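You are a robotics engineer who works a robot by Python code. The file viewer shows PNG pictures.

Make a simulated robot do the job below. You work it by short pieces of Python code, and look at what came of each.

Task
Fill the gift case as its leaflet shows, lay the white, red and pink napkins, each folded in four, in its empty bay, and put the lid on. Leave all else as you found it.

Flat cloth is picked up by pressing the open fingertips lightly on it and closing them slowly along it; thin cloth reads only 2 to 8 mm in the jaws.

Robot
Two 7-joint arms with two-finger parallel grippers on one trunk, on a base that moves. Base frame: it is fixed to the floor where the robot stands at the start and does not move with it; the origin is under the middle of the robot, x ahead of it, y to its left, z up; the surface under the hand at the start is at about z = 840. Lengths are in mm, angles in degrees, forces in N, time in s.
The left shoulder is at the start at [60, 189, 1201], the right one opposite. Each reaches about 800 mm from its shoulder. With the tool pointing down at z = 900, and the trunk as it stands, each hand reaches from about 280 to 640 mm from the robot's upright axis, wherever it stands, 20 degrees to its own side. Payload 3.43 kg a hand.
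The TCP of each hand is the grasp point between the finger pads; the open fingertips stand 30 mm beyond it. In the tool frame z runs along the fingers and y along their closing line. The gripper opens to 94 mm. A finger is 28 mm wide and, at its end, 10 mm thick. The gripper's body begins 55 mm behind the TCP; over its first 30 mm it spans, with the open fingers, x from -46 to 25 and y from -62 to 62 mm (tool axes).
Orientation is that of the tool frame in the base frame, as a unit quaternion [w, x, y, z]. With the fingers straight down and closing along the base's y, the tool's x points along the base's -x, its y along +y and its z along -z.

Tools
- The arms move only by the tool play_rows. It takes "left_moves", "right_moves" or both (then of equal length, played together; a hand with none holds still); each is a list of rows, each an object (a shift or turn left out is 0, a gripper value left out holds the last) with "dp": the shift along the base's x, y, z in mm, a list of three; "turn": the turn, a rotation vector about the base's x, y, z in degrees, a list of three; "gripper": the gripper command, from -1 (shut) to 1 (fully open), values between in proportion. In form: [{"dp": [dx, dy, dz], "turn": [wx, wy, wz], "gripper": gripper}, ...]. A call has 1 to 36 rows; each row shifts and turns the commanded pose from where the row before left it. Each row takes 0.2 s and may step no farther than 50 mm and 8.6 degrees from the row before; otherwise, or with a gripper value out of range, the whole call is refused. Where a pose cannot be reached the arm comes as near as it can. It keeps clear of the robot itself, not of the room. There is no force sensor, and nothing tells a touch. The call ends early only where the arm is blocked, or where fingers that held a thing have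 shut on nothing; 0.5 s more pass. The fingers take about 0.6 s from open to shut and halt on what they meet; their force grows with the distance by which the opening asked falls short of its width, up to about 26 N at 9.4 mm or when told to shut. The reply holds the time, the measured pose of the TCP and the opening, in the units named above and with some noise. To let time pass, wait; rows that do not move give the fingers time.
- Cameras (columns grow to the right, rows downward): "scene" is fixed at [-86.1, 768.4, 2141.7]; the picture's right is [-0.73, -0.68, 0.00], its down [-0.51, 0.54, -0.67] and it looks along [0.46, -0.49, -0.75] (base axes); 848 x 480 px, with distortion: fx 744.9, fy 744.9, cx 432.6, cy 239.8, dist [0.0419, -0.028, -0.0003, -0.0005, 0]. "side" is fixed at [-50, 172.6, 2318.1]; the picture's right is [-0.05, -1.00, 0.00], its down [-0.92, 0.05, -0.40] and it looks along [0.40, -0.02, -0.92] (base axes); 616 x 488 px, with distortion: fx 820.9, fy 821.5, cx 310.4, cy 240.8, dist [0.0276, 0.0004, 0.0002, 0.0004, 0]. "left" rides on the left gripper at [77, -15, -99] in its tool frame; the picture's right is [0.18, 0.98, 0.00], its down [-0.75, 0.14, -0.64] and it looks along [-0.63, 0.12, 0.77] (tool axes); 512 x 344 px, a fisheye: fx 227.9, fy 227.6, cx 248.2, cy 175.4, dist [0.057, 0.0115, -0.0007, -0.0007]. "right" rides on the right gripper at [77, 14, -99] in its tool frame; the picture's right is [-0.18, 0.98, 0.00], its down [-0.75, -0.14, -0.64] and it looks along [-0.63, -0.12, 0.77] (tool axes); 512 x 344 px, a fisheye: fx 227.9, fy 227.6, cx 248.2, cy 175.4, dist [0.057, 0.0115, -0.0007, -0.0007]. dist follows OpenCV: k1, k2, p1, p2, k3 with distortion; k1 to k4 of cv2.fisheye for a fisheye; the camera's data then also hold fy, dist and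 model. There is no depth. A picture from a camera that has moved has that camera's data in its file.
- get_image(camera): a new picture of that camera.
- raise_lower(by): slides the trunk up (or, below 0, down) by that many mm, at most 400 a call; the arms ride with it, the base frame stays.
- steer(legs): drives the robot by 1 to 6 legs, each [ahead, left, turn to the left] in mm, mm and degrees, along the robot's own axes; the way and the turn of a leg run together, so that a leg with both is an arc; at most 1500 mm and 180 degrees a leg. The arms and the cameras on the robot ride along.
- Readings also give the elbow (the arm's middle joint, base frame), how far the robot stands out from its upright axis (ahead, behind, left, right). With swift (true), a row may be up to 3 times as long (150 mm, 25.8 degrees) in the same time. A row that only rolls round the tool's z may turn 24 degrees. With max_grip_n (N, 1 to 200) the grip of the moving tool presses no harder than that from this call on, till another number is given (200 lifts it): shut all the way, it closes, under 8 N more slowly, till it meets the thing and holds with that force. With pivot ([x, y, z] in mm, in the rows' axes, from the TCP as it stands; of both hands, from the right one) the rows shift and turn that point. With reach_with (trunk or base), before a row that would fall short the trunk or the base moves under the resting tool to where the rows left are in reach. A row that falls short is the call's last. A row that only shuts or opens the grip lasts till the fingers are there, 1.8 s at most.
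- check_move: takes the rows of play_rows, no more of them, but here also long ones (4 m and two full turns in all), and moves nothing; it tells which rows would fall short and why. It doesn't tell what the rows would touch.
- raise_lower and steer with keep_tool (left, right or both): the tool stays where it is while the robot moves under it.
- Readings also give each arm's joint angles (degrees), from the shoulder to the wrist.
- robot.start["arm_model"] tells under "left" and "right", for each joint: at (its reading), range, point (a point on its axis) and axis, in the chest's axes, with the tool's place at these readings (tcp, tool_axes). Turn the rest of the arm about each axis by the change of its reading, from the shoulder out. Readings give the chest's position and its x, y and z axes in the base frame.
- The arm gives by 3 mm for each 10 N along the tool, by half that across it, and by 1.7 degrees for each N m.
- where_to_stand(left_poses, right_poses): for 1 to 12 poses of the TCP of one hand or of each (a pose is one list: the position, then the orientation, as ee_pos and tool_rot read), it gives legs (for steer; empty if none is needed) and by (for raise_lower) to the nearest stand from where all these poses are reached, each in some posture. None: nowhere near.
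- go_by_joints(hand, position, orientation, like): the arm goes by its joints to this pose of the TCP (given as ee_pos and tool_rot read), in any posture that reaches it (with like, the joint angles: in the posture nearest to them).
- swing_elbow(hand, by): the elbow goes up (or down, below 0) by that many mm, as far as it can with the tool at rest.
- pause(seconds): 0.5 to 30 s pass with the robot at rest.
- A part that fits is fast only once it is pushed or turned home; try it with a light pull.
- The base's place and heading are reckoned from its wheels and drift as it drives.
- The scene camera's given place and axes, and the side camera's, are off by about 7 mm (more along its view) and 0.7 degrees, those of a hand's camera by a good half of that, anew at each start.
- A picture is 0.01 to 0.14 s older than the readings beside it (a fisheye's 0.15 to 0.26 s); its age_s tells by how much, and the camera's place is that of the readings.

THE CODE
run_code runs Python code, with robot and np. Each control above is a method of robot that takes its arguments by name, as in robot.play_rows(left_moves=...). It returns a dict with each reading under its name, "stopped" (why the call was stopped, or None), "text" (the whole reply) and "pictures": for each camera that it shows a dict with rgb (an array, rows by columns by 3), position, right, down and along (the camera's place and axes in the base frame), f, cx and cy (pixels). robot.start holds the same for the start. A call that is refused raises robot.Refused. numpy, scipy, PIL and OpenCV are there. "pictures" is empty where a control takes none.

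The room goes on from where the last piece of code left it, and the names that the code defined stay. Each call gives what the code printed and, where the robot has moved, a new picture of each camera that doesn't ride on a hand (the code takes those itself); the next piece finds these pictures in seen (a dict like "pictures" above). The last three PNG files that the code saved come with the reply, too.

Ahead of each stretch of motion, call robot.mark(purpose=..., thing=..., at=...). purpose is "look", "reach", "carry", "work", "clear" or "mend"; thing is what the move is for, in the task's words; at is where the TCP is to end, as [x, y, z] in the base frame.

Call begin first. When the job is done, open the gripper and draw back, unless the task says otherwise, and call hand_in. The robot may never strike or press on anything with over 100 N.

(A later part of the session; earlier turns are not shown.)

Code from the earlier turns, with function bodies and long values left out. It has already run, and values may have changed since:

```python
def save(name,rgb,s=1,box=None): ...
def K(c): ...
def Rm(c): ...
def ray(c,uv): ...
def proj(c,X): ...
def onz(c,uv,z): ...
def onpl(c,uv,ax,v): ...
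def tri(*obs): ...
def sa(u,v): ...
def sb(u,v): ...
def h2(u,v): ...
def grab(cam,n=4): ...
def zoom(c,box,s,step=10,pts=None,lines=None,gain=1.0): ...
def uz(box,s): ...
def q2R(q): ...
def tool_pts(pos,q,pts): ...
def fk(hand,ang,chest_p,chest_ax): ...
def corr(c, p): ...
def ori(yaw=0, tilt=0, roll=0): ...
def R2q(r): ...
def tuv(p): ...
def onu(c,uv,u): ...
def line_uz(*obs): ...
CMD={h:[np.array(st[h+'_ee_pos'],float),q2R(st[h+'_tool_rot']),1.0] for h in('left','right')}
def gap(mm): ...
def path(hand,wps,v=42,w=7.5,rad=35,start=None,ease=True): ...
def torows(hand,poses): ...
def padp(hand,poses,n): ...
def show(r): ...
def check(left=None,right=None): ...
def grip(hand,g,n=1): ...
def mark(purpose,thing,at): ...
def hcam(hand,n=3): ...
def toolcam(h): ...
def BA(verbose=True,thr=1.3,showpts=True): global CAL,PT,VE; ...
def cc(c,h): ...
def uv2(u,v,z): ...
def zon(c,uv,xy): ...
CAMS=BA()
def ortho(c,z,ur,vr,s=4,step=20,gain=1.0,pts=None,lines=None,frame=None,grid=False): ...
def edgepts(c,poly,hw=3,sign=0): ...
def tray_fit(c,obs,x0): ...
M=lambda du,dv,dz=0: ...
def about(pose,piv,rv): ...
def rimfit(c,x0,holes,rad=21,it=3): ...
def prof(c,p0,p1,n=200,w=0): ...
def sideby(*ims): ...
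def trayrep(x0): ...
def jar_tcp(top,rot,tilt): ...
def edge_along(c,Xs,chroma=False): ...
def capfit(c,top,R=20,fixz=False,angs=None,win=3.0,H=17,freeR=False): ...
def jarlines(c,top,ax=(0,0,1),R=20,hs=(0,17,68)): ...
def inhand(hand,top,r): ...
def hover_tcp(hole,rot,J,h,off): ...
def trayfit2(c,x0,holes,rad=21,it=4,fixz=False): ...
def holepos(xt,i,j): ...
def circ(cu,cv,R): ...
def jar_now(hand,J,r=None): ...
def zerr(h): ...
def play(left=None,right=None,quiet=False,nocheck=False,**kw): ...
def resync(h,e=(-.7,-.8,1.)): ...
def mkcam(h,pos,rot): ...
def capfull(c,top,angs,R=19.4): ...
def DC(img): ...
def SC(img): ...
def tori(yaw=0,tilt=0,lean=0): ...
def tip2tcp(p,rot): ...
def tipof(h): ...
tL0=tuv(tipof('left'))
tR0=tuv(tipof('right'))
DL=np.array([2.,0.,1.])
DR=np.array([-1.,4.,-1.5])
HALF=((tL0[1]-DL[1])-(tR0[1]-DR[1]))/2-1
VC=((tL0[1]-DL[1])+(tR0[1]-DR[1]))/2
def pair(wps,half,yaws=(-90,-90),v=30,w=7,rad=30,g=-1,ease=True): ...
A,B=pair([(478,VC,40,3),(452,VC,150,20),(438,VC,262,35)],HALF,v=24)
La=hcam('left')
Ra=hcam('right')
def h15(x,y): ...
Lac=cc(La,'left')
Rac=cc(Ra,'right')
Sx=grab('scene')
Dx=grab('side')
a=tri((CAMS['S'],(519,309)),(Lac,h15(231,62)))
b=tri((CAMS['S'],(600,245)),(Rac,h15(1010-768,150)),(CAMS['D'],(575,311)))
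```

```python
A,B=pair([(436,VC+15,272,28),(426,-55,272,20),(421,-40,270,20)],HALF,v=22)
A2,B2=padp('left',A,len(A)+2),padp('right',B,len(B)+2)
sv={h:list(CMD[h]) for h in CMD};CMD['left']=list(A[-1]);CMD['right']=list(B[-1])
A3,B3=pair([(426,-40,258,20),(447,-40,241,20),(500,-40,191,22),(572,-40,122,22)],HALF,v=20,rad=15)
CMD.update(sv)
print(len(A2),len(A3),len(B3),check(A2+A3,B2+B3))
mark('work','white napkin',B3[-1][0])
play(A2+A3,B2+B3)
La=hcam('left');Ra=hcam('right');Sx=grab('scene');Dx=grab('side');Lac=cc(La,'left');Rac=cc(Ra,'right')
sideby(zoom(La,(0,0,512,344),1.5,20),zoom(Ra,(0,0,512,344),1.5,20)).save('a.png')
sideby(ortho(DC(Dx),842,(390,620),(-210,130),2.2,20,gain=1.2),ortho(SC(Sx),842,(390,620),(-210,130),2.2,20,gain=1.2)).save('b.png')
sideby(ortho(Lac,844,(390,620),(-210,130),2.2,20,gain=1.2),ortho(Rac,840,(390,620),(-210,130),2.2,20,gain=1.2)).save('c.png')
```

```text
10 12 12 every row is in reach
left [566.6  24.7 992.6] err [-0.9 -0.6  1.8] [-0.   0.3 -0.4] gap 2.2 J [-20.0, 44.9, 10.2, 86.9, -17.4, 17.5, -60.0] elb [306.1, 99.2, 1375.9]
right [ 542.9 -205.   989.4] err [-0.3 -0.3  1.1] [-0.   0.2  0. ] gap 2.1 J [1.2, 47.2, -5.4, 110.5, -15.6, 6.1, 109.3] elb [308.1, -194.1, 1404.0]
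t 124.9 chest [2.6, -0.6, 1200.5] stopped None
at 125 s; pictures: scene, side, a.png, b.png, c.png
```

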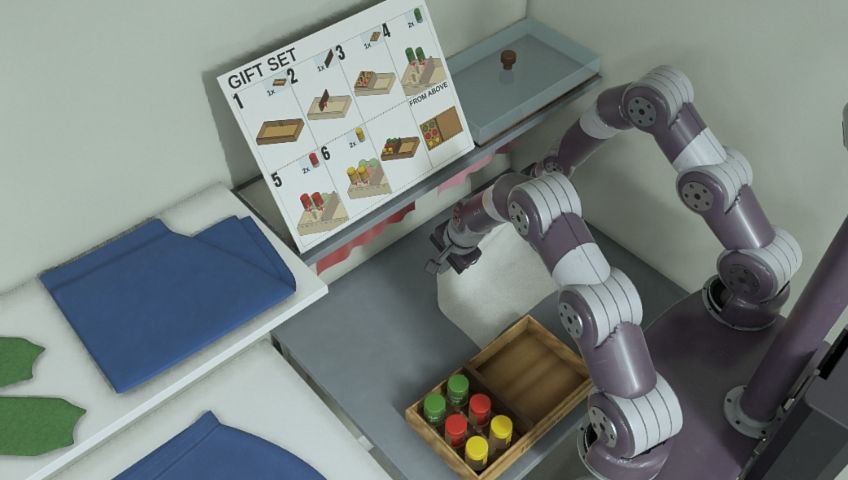

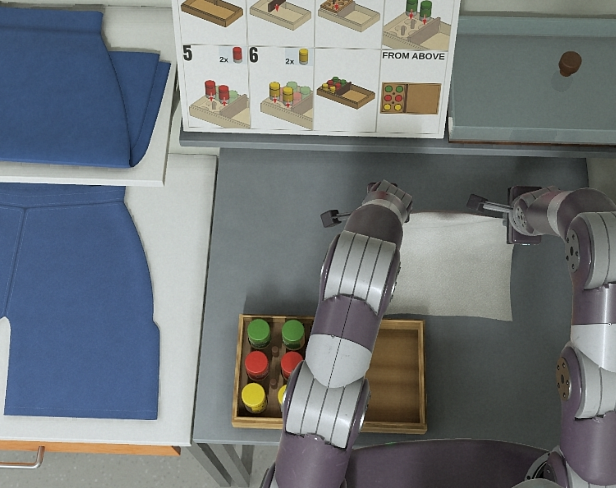

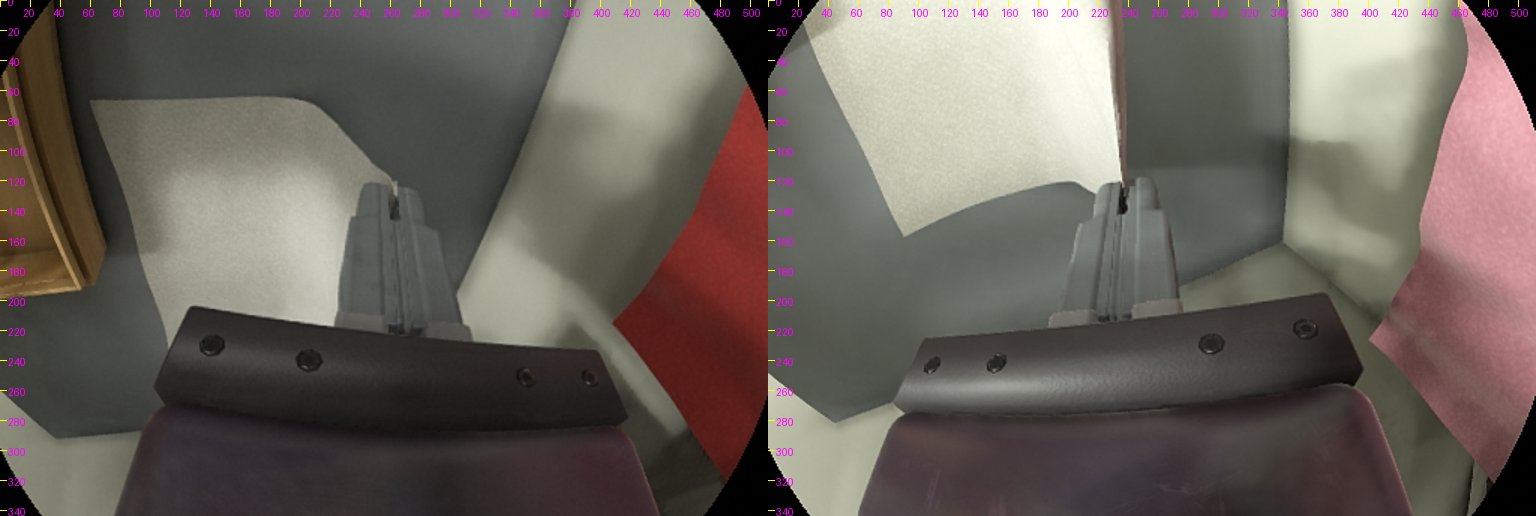

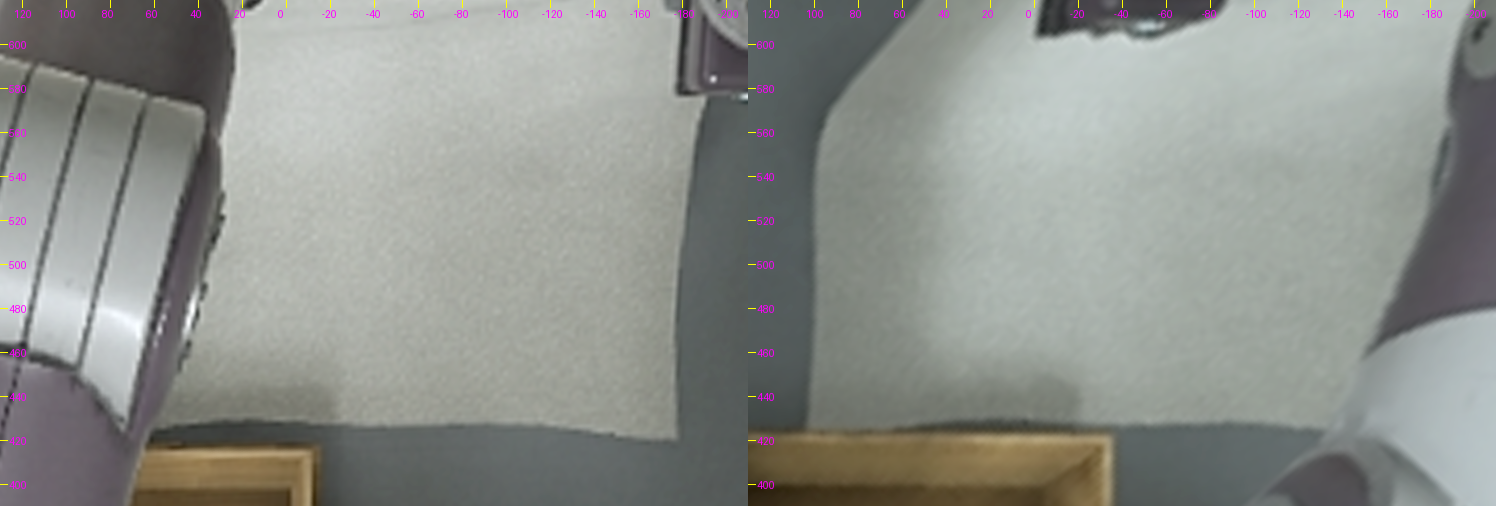

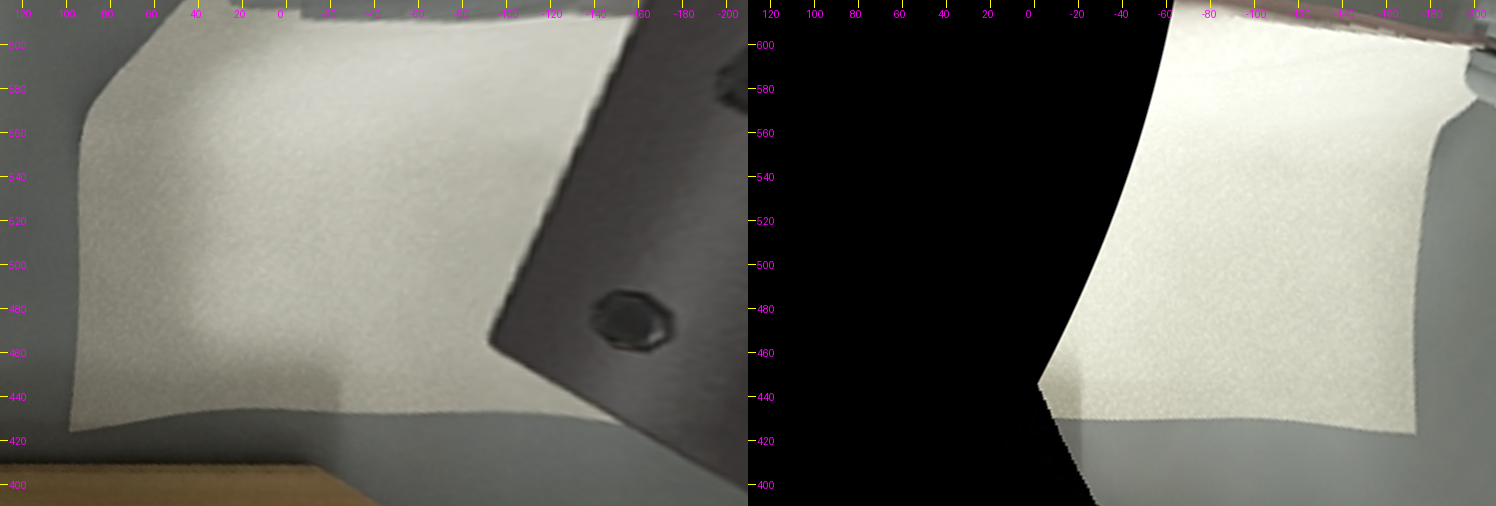

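```python
A,B=pair([(545,-39,105,19),(505,-38,77,14),(468,-38,37,10),(446,-38,9,8)],HALF,v=18,rad=15)
mark('work','white napkin',B[-1][0])
play(A,B)
def look(ur=(390,620),vr=(-210,130),z=845,s=2.2):
    global La,Ra,Sx,Dx,Lac,Rac
    La=hcam('left');Ra=hcam('right');Sx=grab('scene');Dx=grab('side');Lac=cc(La,'left');Rac=cc(Ra,'right')
    sideby(zoom(La,(0,0,512,344),1.5,20,gain=1.15),zoom(Ra,(0,0,512,344),1.5,20)).save('a.png')
    sideby(ortho(DC(Dx),z,ur,vr,s,20,gain=1.2),ortho(SC(Sx),z,ur,vr,s,20,gain=1.2)).save('b.png')
look()
sideby(zoom(La,(160,60,360,200),3.8,20,gain=1.3),zoom(Ra,(140,40,340,200),3.8,20)).save('c.png')
```

```text
left [448.4  37.6 881.6] err [-0.9 -0.7  1.9] [-0.4  0.2 -0.3] gap 2.2 J [-22.3, 48.1, 19.5, 96.2, -12.6, 8.8, -61.0] elb [317.0, 83.0, 1335.9]
right [ 424.6 -191.4  878.7] err [-0.3  0.3  1.5] [-0.1  0.  -0.2] gap 2.1 J [-0.2, 36.3, 36.1, 98.2, -34.9, 1.6, 130.4] elb [315.8, -188.1, 1344.1]
t 127.9 chest [2.4, -0.6, 1200.5] stopped None
at 128 s; pictures: scene, side, a.png, b.png, c.png
```

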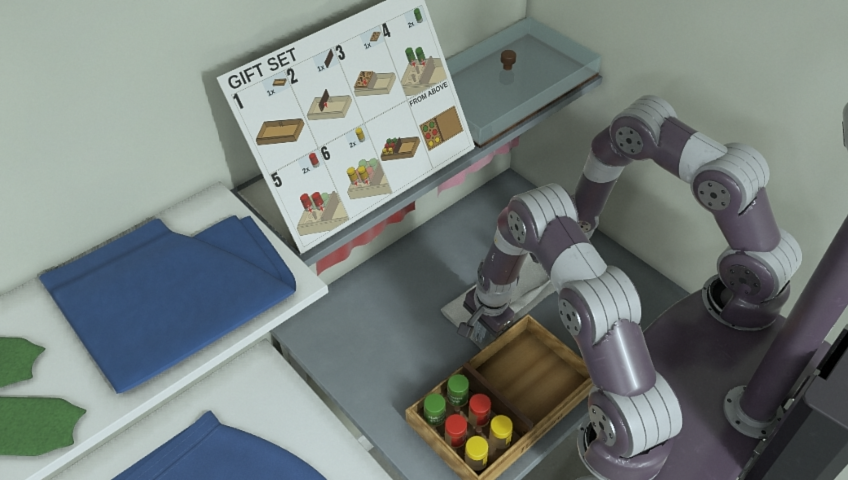

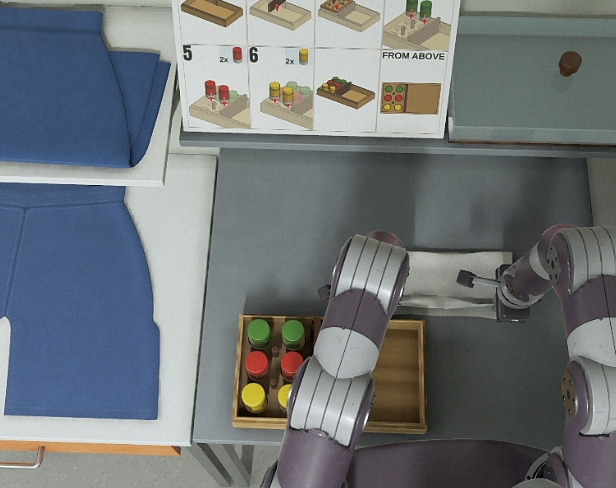

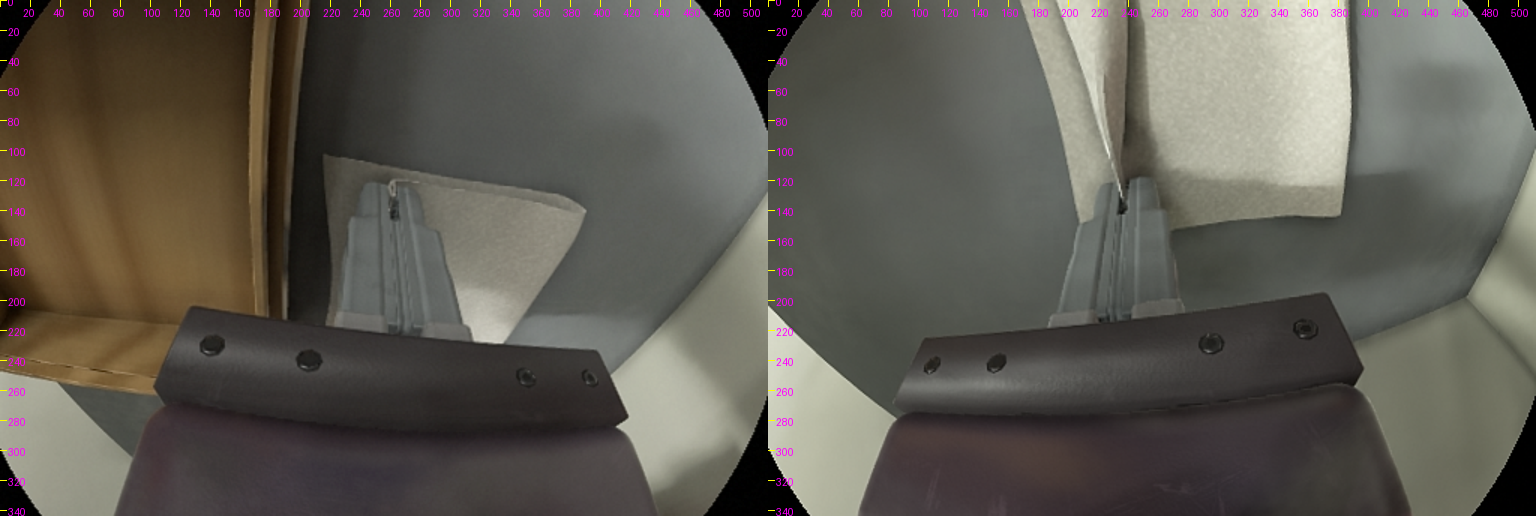

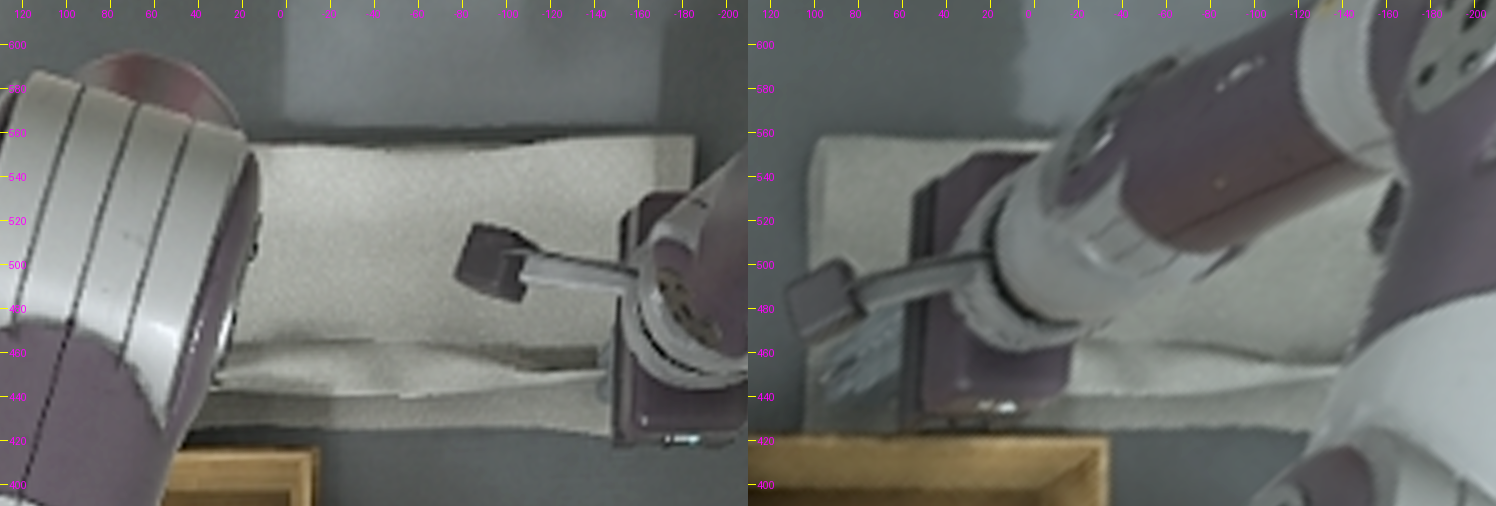

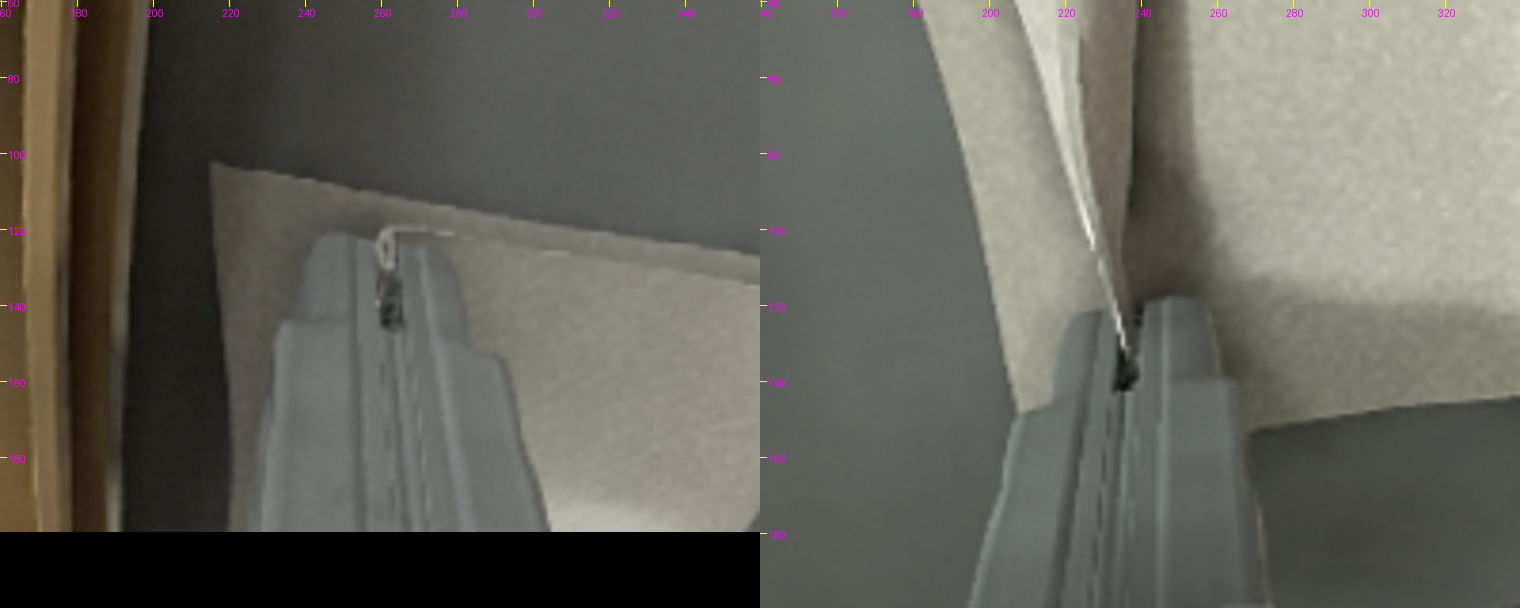

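```python
A,B=pair([(444,-38,9,4)],HALF,v=18,g=gap(20))
A=[(A[-1][0],A[-1][1],gap(20))];B=[(B[-1][0],B[-1][1],gap(20))]
mark('clear','white napkin',B[-1][0])
play(A,B)
import time;time.sleep(.6)
look()
sideby(zoom(La,(160,60,360,200),3.8,20,gain=1.3),zoom(Ra,(140,40,340,200),3.8,20)).save('c.png')
```

```text
left [447.7  36.9 881.7] err [-1.7 -1.4  1.8] [ 0.   0.1 -0.2] gap 20.2 J [-22.0, 50.6, 16.0, 94.9, -4.4, 14.6, -69.3] elb [321.7, 83.1, 1333.0]
right [ 424.5 -191.6  878.3] err [-0.5  0.1  0.9] [-0.3 -0.  -0.2] gap 20.2 J [0.0, 36.8, 36.4, 94.7, -4.8, 8.0, 100.2] elb [317.1, -189.1, 1340.9]
t 129.6 chest [2.6, -0.6, 1200.7] stopped None
at 130 s; pictures: scene, side, a.png, b.png, c.png
```

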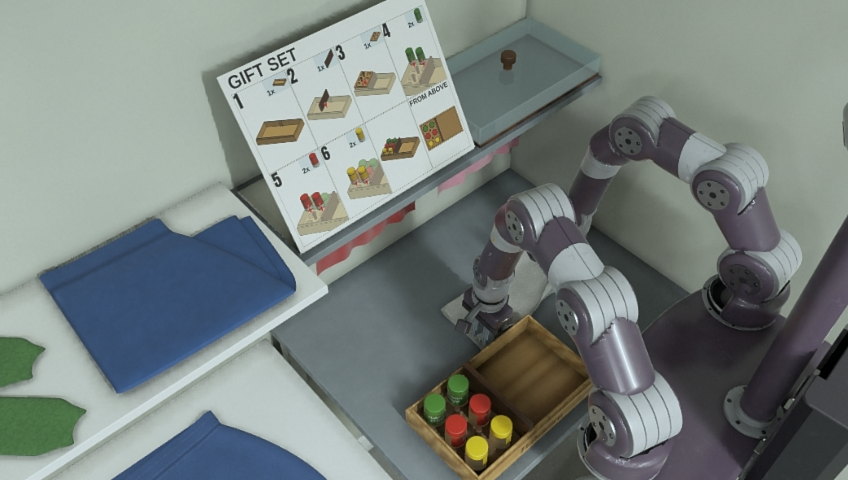

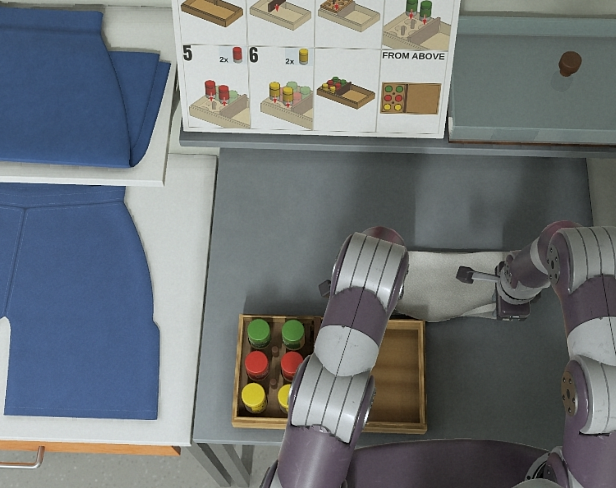

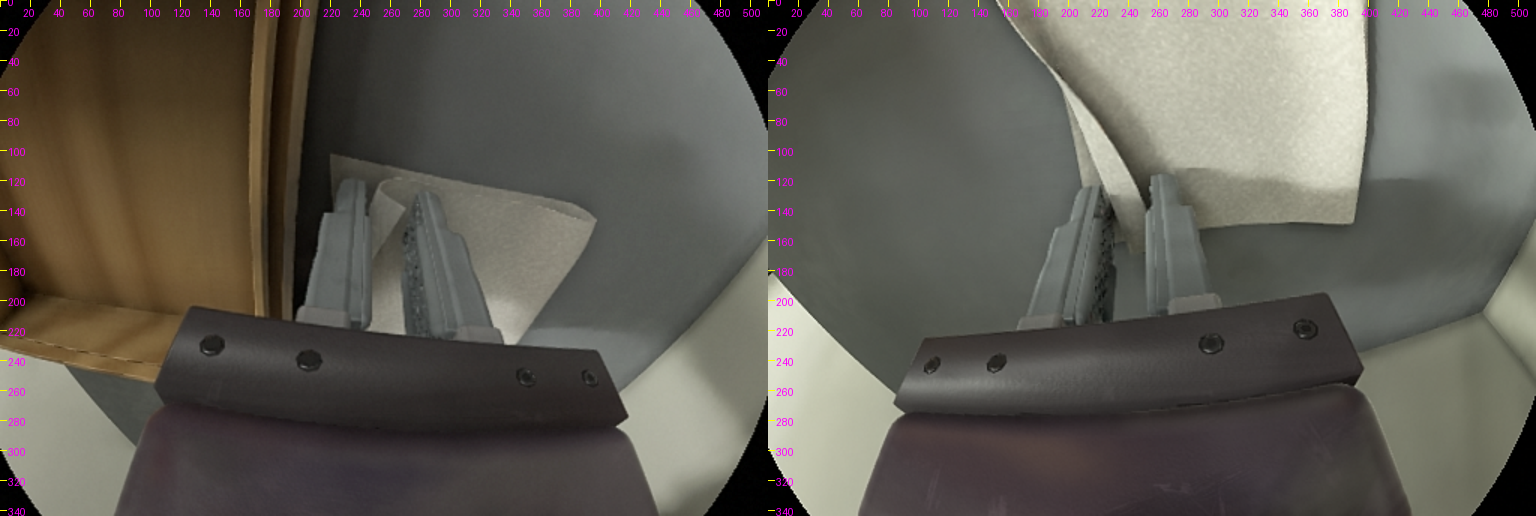

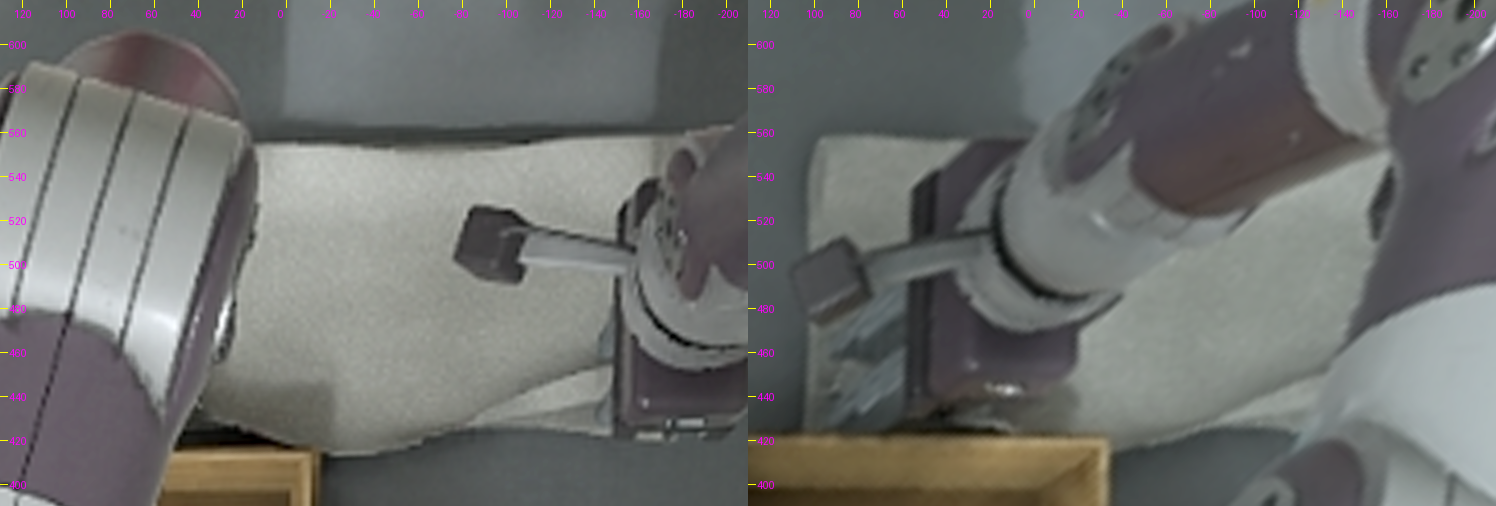

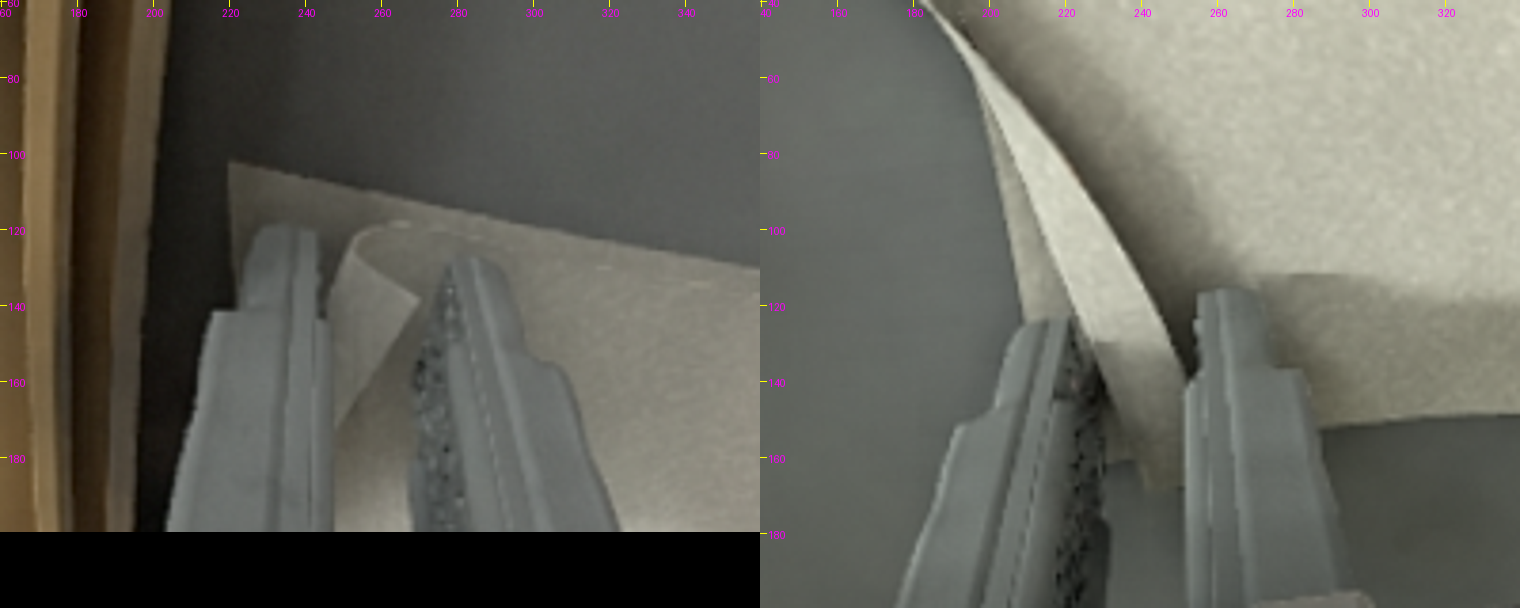

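```python
def tipw(h,u,v,hh,yaw,lean,tilt=0):
    D=DL if h=='left' else DR;r=tori(yaw,tilt,lean);return tip2tcp(uv2(u+D[0],v+D[1],840+hh+D[2]),r),r
pl_=path('left',[tipw('left',446,80,45,-92,4)+(gap(24),),tipw('left',510,20,60,-135,6)+(gap(38),),tipw('left',538,-42,30,-180,7)],v=30,w=8,rad=20)
pr_=path('right',[tipw('right',446,-156,45,-88,4)+(gap(24),),tipw('right',440,-120,60,-45,10)+(gap(38),),tipw('right',438,-39,30,0,18)],v=30,w=7.2,rad=20)
print(len(pl_),len(pr_),check(pl_,pr_))
```

```text
14 15 every row is in reach
at 130 s; pictures: scene, side
```

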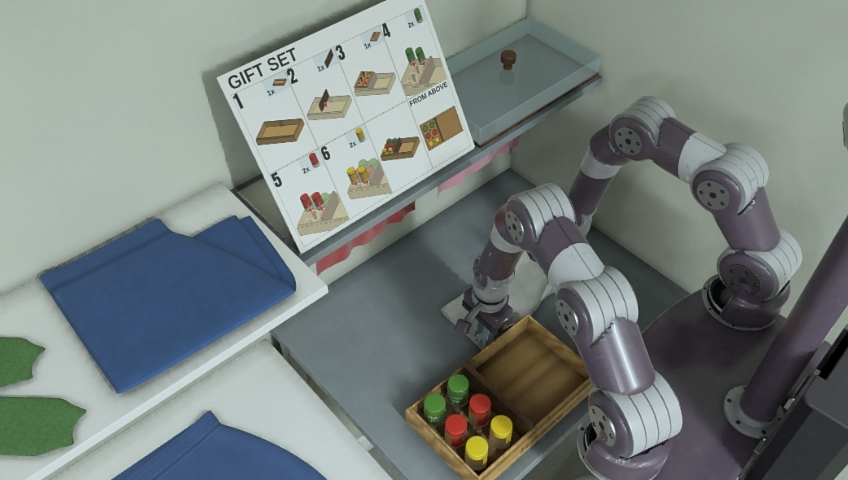

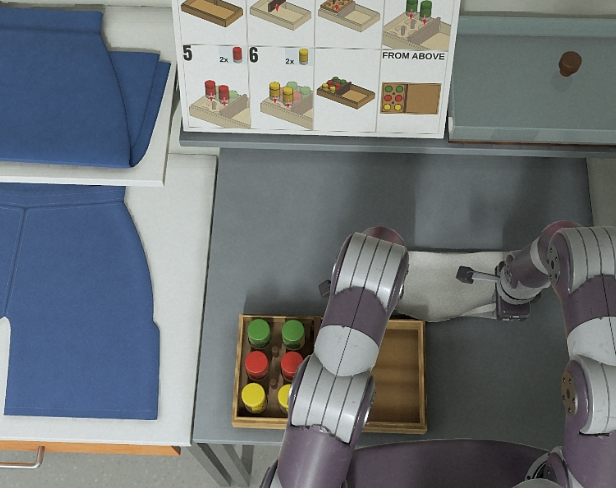

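```python
print(len(pl_),len(pr_))
mark('reach','white napkin',uv2(538,-42,900))
r=play(pl_,pr_)
look()
print(tuv(tipof('left')),tuv(tipof('right')))
```

```text
14 15
left [528.1 -92.3 901.8] err [-2.1 -0.9  1. ] [ 0.5  0.3 -0.3] gap 37.1 J [-32.3, 68.7, 3.0, 64.0, -5.4, 38.5, -149.2] elb [322.0, 22.9, 1276.0]
right [422.3 -73.5 897.8] err [-0.4  0.9  0.8] [-0.1 -0.1 -0.1] gap 38.1 J [-22.4, 10.9, 75.3, 72.6, -59.6, 9.8, 85.7] elb [236.3, -116.0, 1333.0]
t 133.1 chest [2.3, -0.6, 1200.7] stopped None
[540. -42. 871.] [437.  -35.  868.5]
at 133 s; pictures: scene, side, a.png, b.png
```

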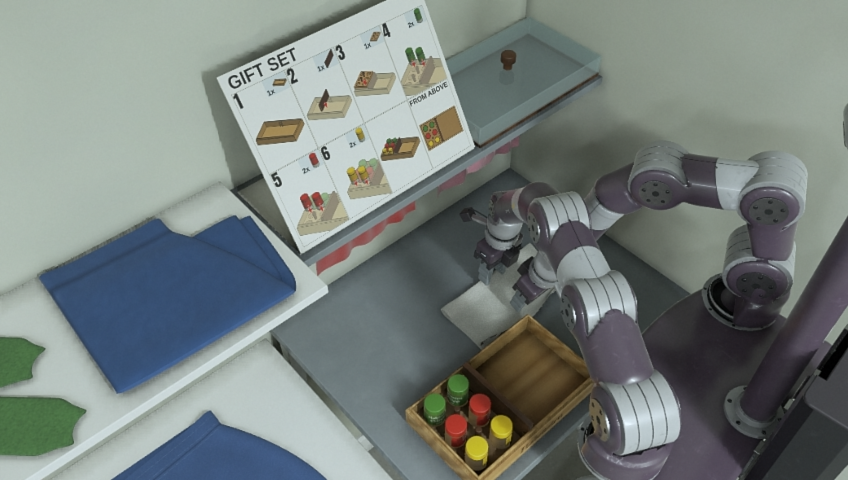

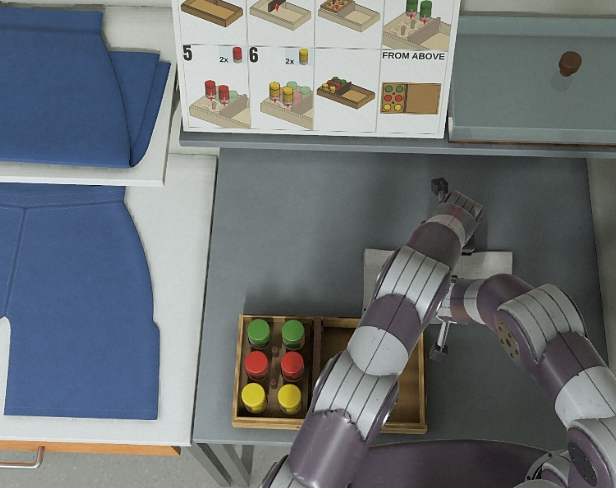

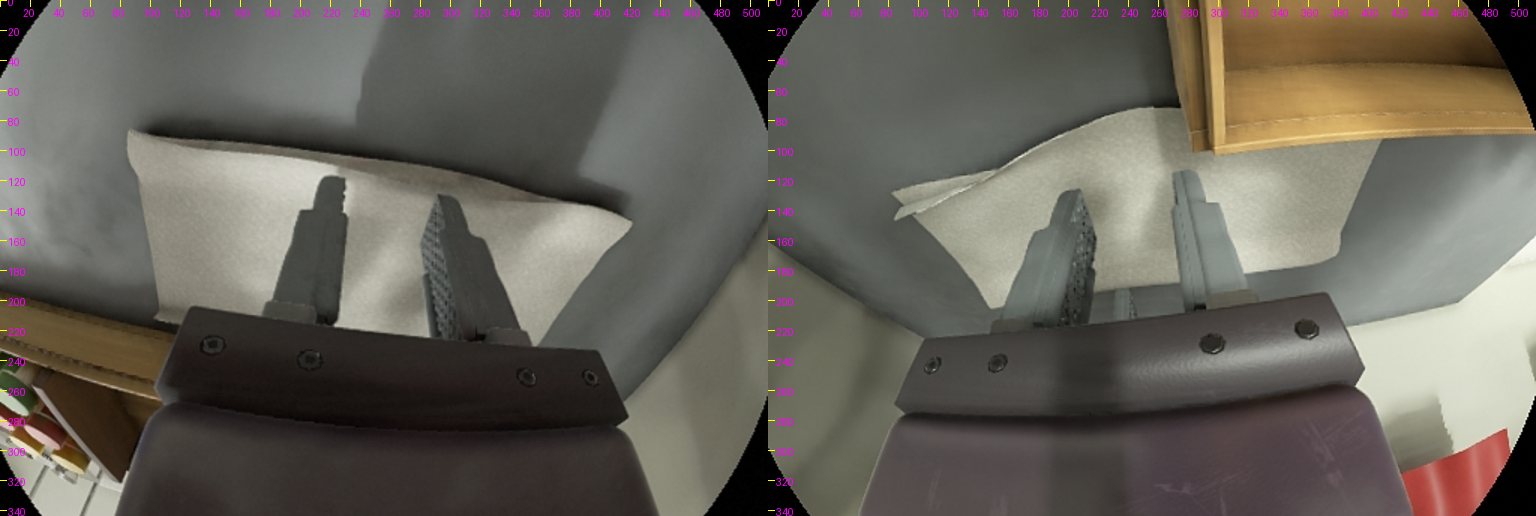

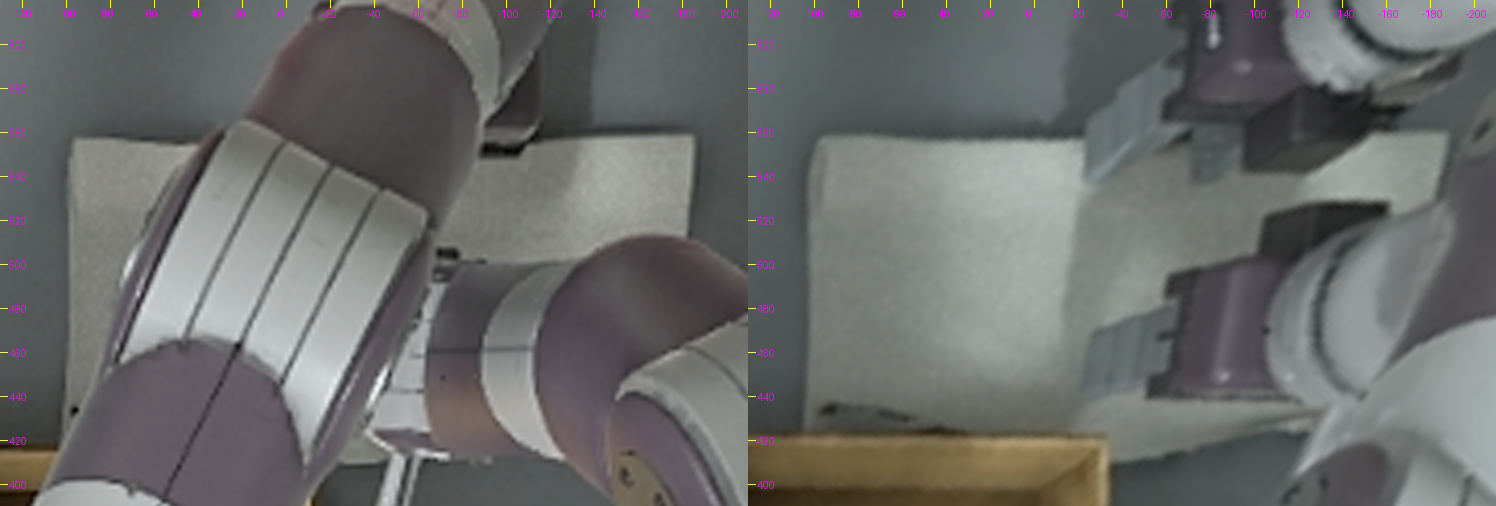

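```python
import inspect
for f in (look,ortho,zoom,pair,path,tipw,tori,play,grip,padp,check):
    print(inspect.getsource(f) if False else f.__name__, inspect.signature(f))
from PIL import Image
s=grab('scene',4); d=grab('side',4)
print(type(s))
```

```text
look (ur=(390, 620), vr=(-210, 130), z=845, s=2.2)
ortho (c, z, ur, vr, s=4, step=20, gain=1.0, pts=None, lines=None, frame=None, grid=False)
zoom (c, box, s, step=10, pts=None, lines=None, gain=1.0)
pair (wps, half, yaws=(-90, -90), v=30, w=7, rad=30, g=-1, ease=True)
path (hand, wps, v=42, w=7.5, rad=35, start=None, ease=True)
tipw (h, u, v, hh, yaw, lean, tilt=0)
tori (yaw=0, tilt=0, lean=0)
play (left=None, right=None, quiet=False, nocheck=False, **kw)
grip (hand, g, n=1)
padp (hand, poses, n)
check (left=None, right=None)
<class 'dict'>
at 133 s; pictures: none, as the robot has not moved
```

```python
Sx=SC(s['rgb']) if False else Sx
a=zoom(Sx,(430,260,560,360),8,gain=1.3)
print(type(a))
a.save('a.png') if hasattr(a,'save') else Image.fromarray(a).save('a.png')
b=zoom(Dx,(345,235,425,335),8,gain=1.3)
b.save('b.png') if hasattr(b,'save') else Image.fromarray(b).save('b.png')
c=zoom(La,(60,60,260,240),5,gain=1.3)
c.save('c.png') if hasattr(c,'save') else Image.fromarray(c).save('c.png')
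```

```text
<class 'PIL.Image.Image'>
at 133 s; pictures: a.png, b.png, c.png
```

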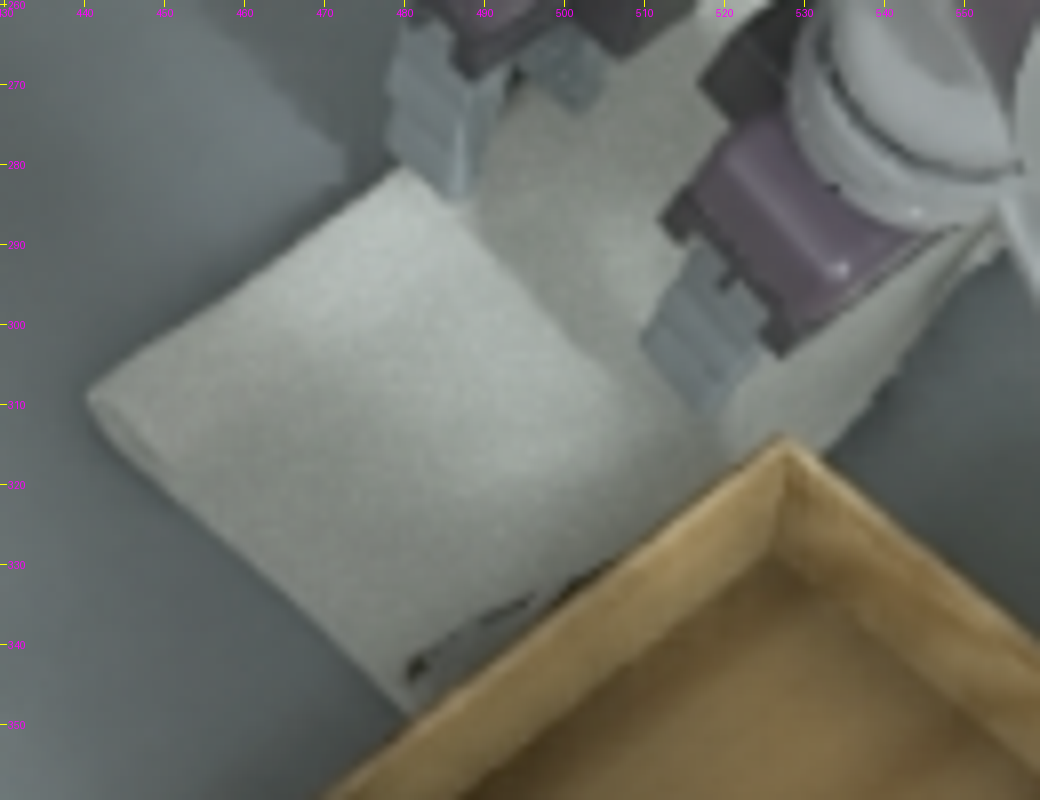

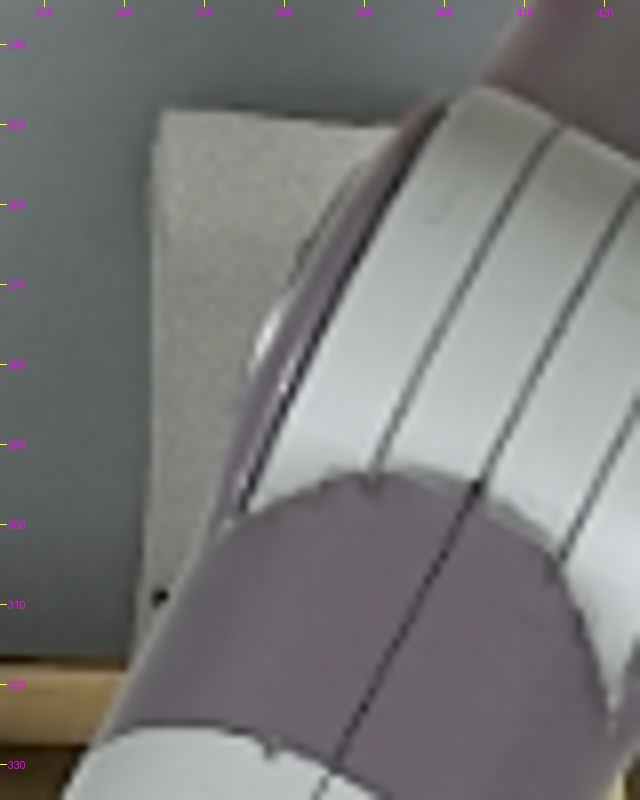

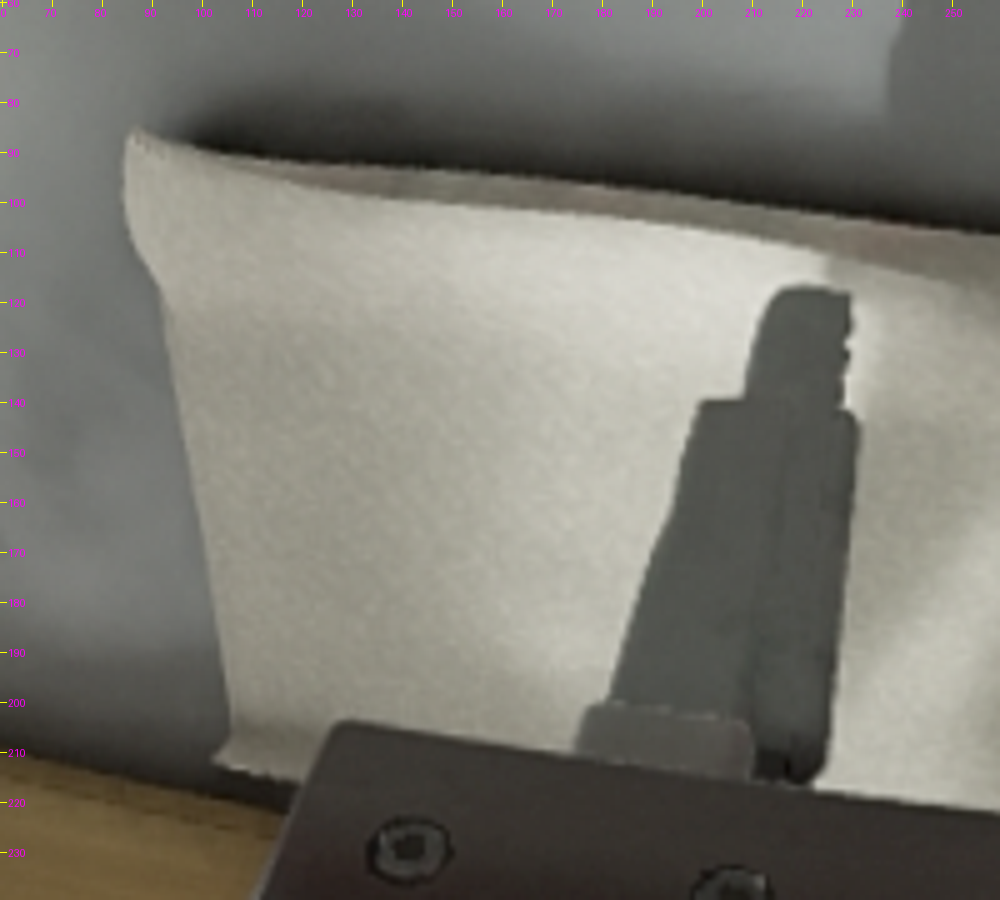

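```python
a=ortho(Rac,843,(370,520),(-200,60),s=4,gain=1.2)
b=ortho(Lac,850,(480,620),(-200,120),s=3.2,gain=1.2)
a.save('a.png'); b.save('b.png')
c=zoom(Ra,(60,50,330,250),4,gain=1.2); c.save('c.png')
```

```text
at 133 s; pictures: a.png, b.png, c.png
```

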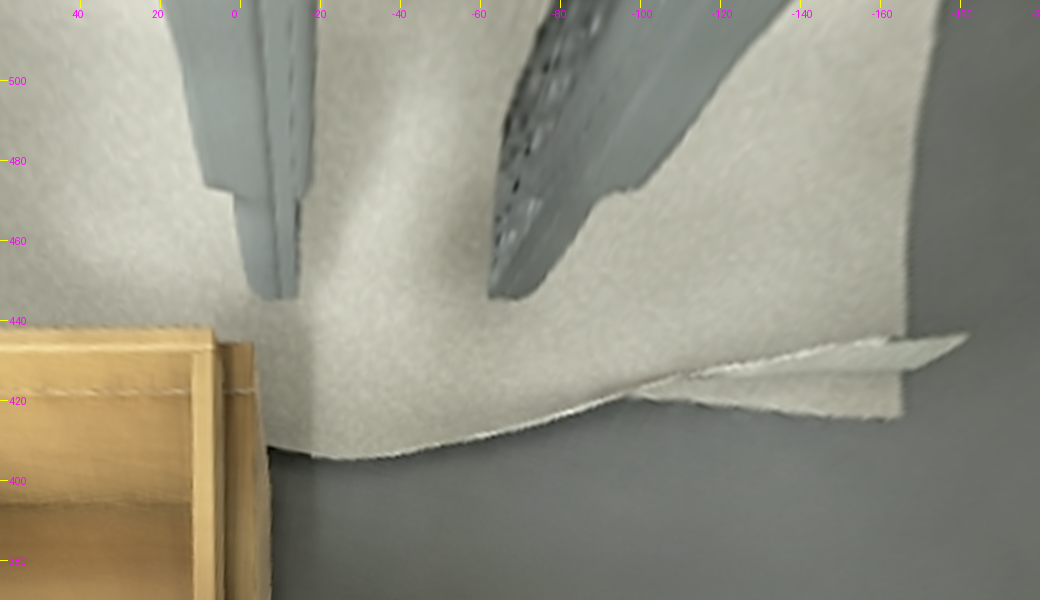

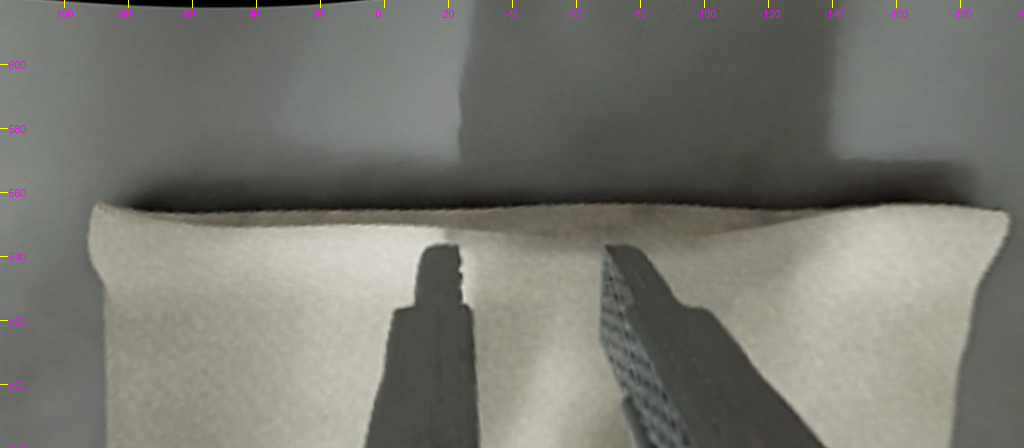

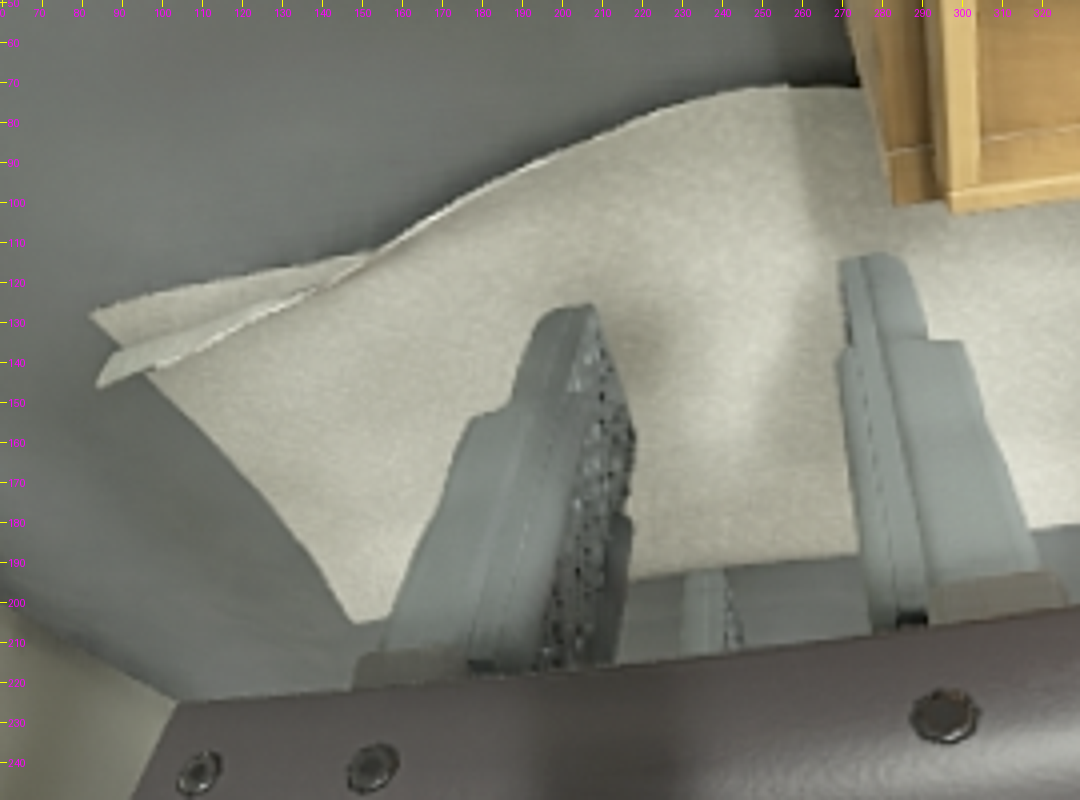

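```python
g38=gap(38)
A=path('left',[(*tipw('left',538,-42,2.5,-180,7),g38)],v=12)
B=path('right',[(*tipw('right',443,-39,3.0,0,18),g38)],v=12)
n=max(len(A),len(B)); print(len(A),len(B))
mark('reach','white napkin',A[-1][0])
r=play(A,B)
print(zerr('left'),zerr('right'))
look()
```

```text
4 4
left [528.  -93.  875.9] err [-2.2 -1.6  2.6] [ 0.4  0.3 -0.2] gap 37.1 J [-32.3, 72.5, 3.3, 61.2, -5.5, 37.2, -148.9] elb [324.9, 21.0, 1254.9]
right [427.6 -74.8 872.5] err [-0.   0.   2.5] [-0.1 -0.2 -0.2] gap 38.1 J [-21.7, 14.9, 79.3, 64.9, -61.4, 9.4, 87.1] elb [243.0, -115.9, 1309.1]
t 134.3 chest [1.5, -0.4, 1201.0] stopped None
2.623615450760326 2.468304511145334
at 134 s; pictures: scene, side, a.png, b.png
```

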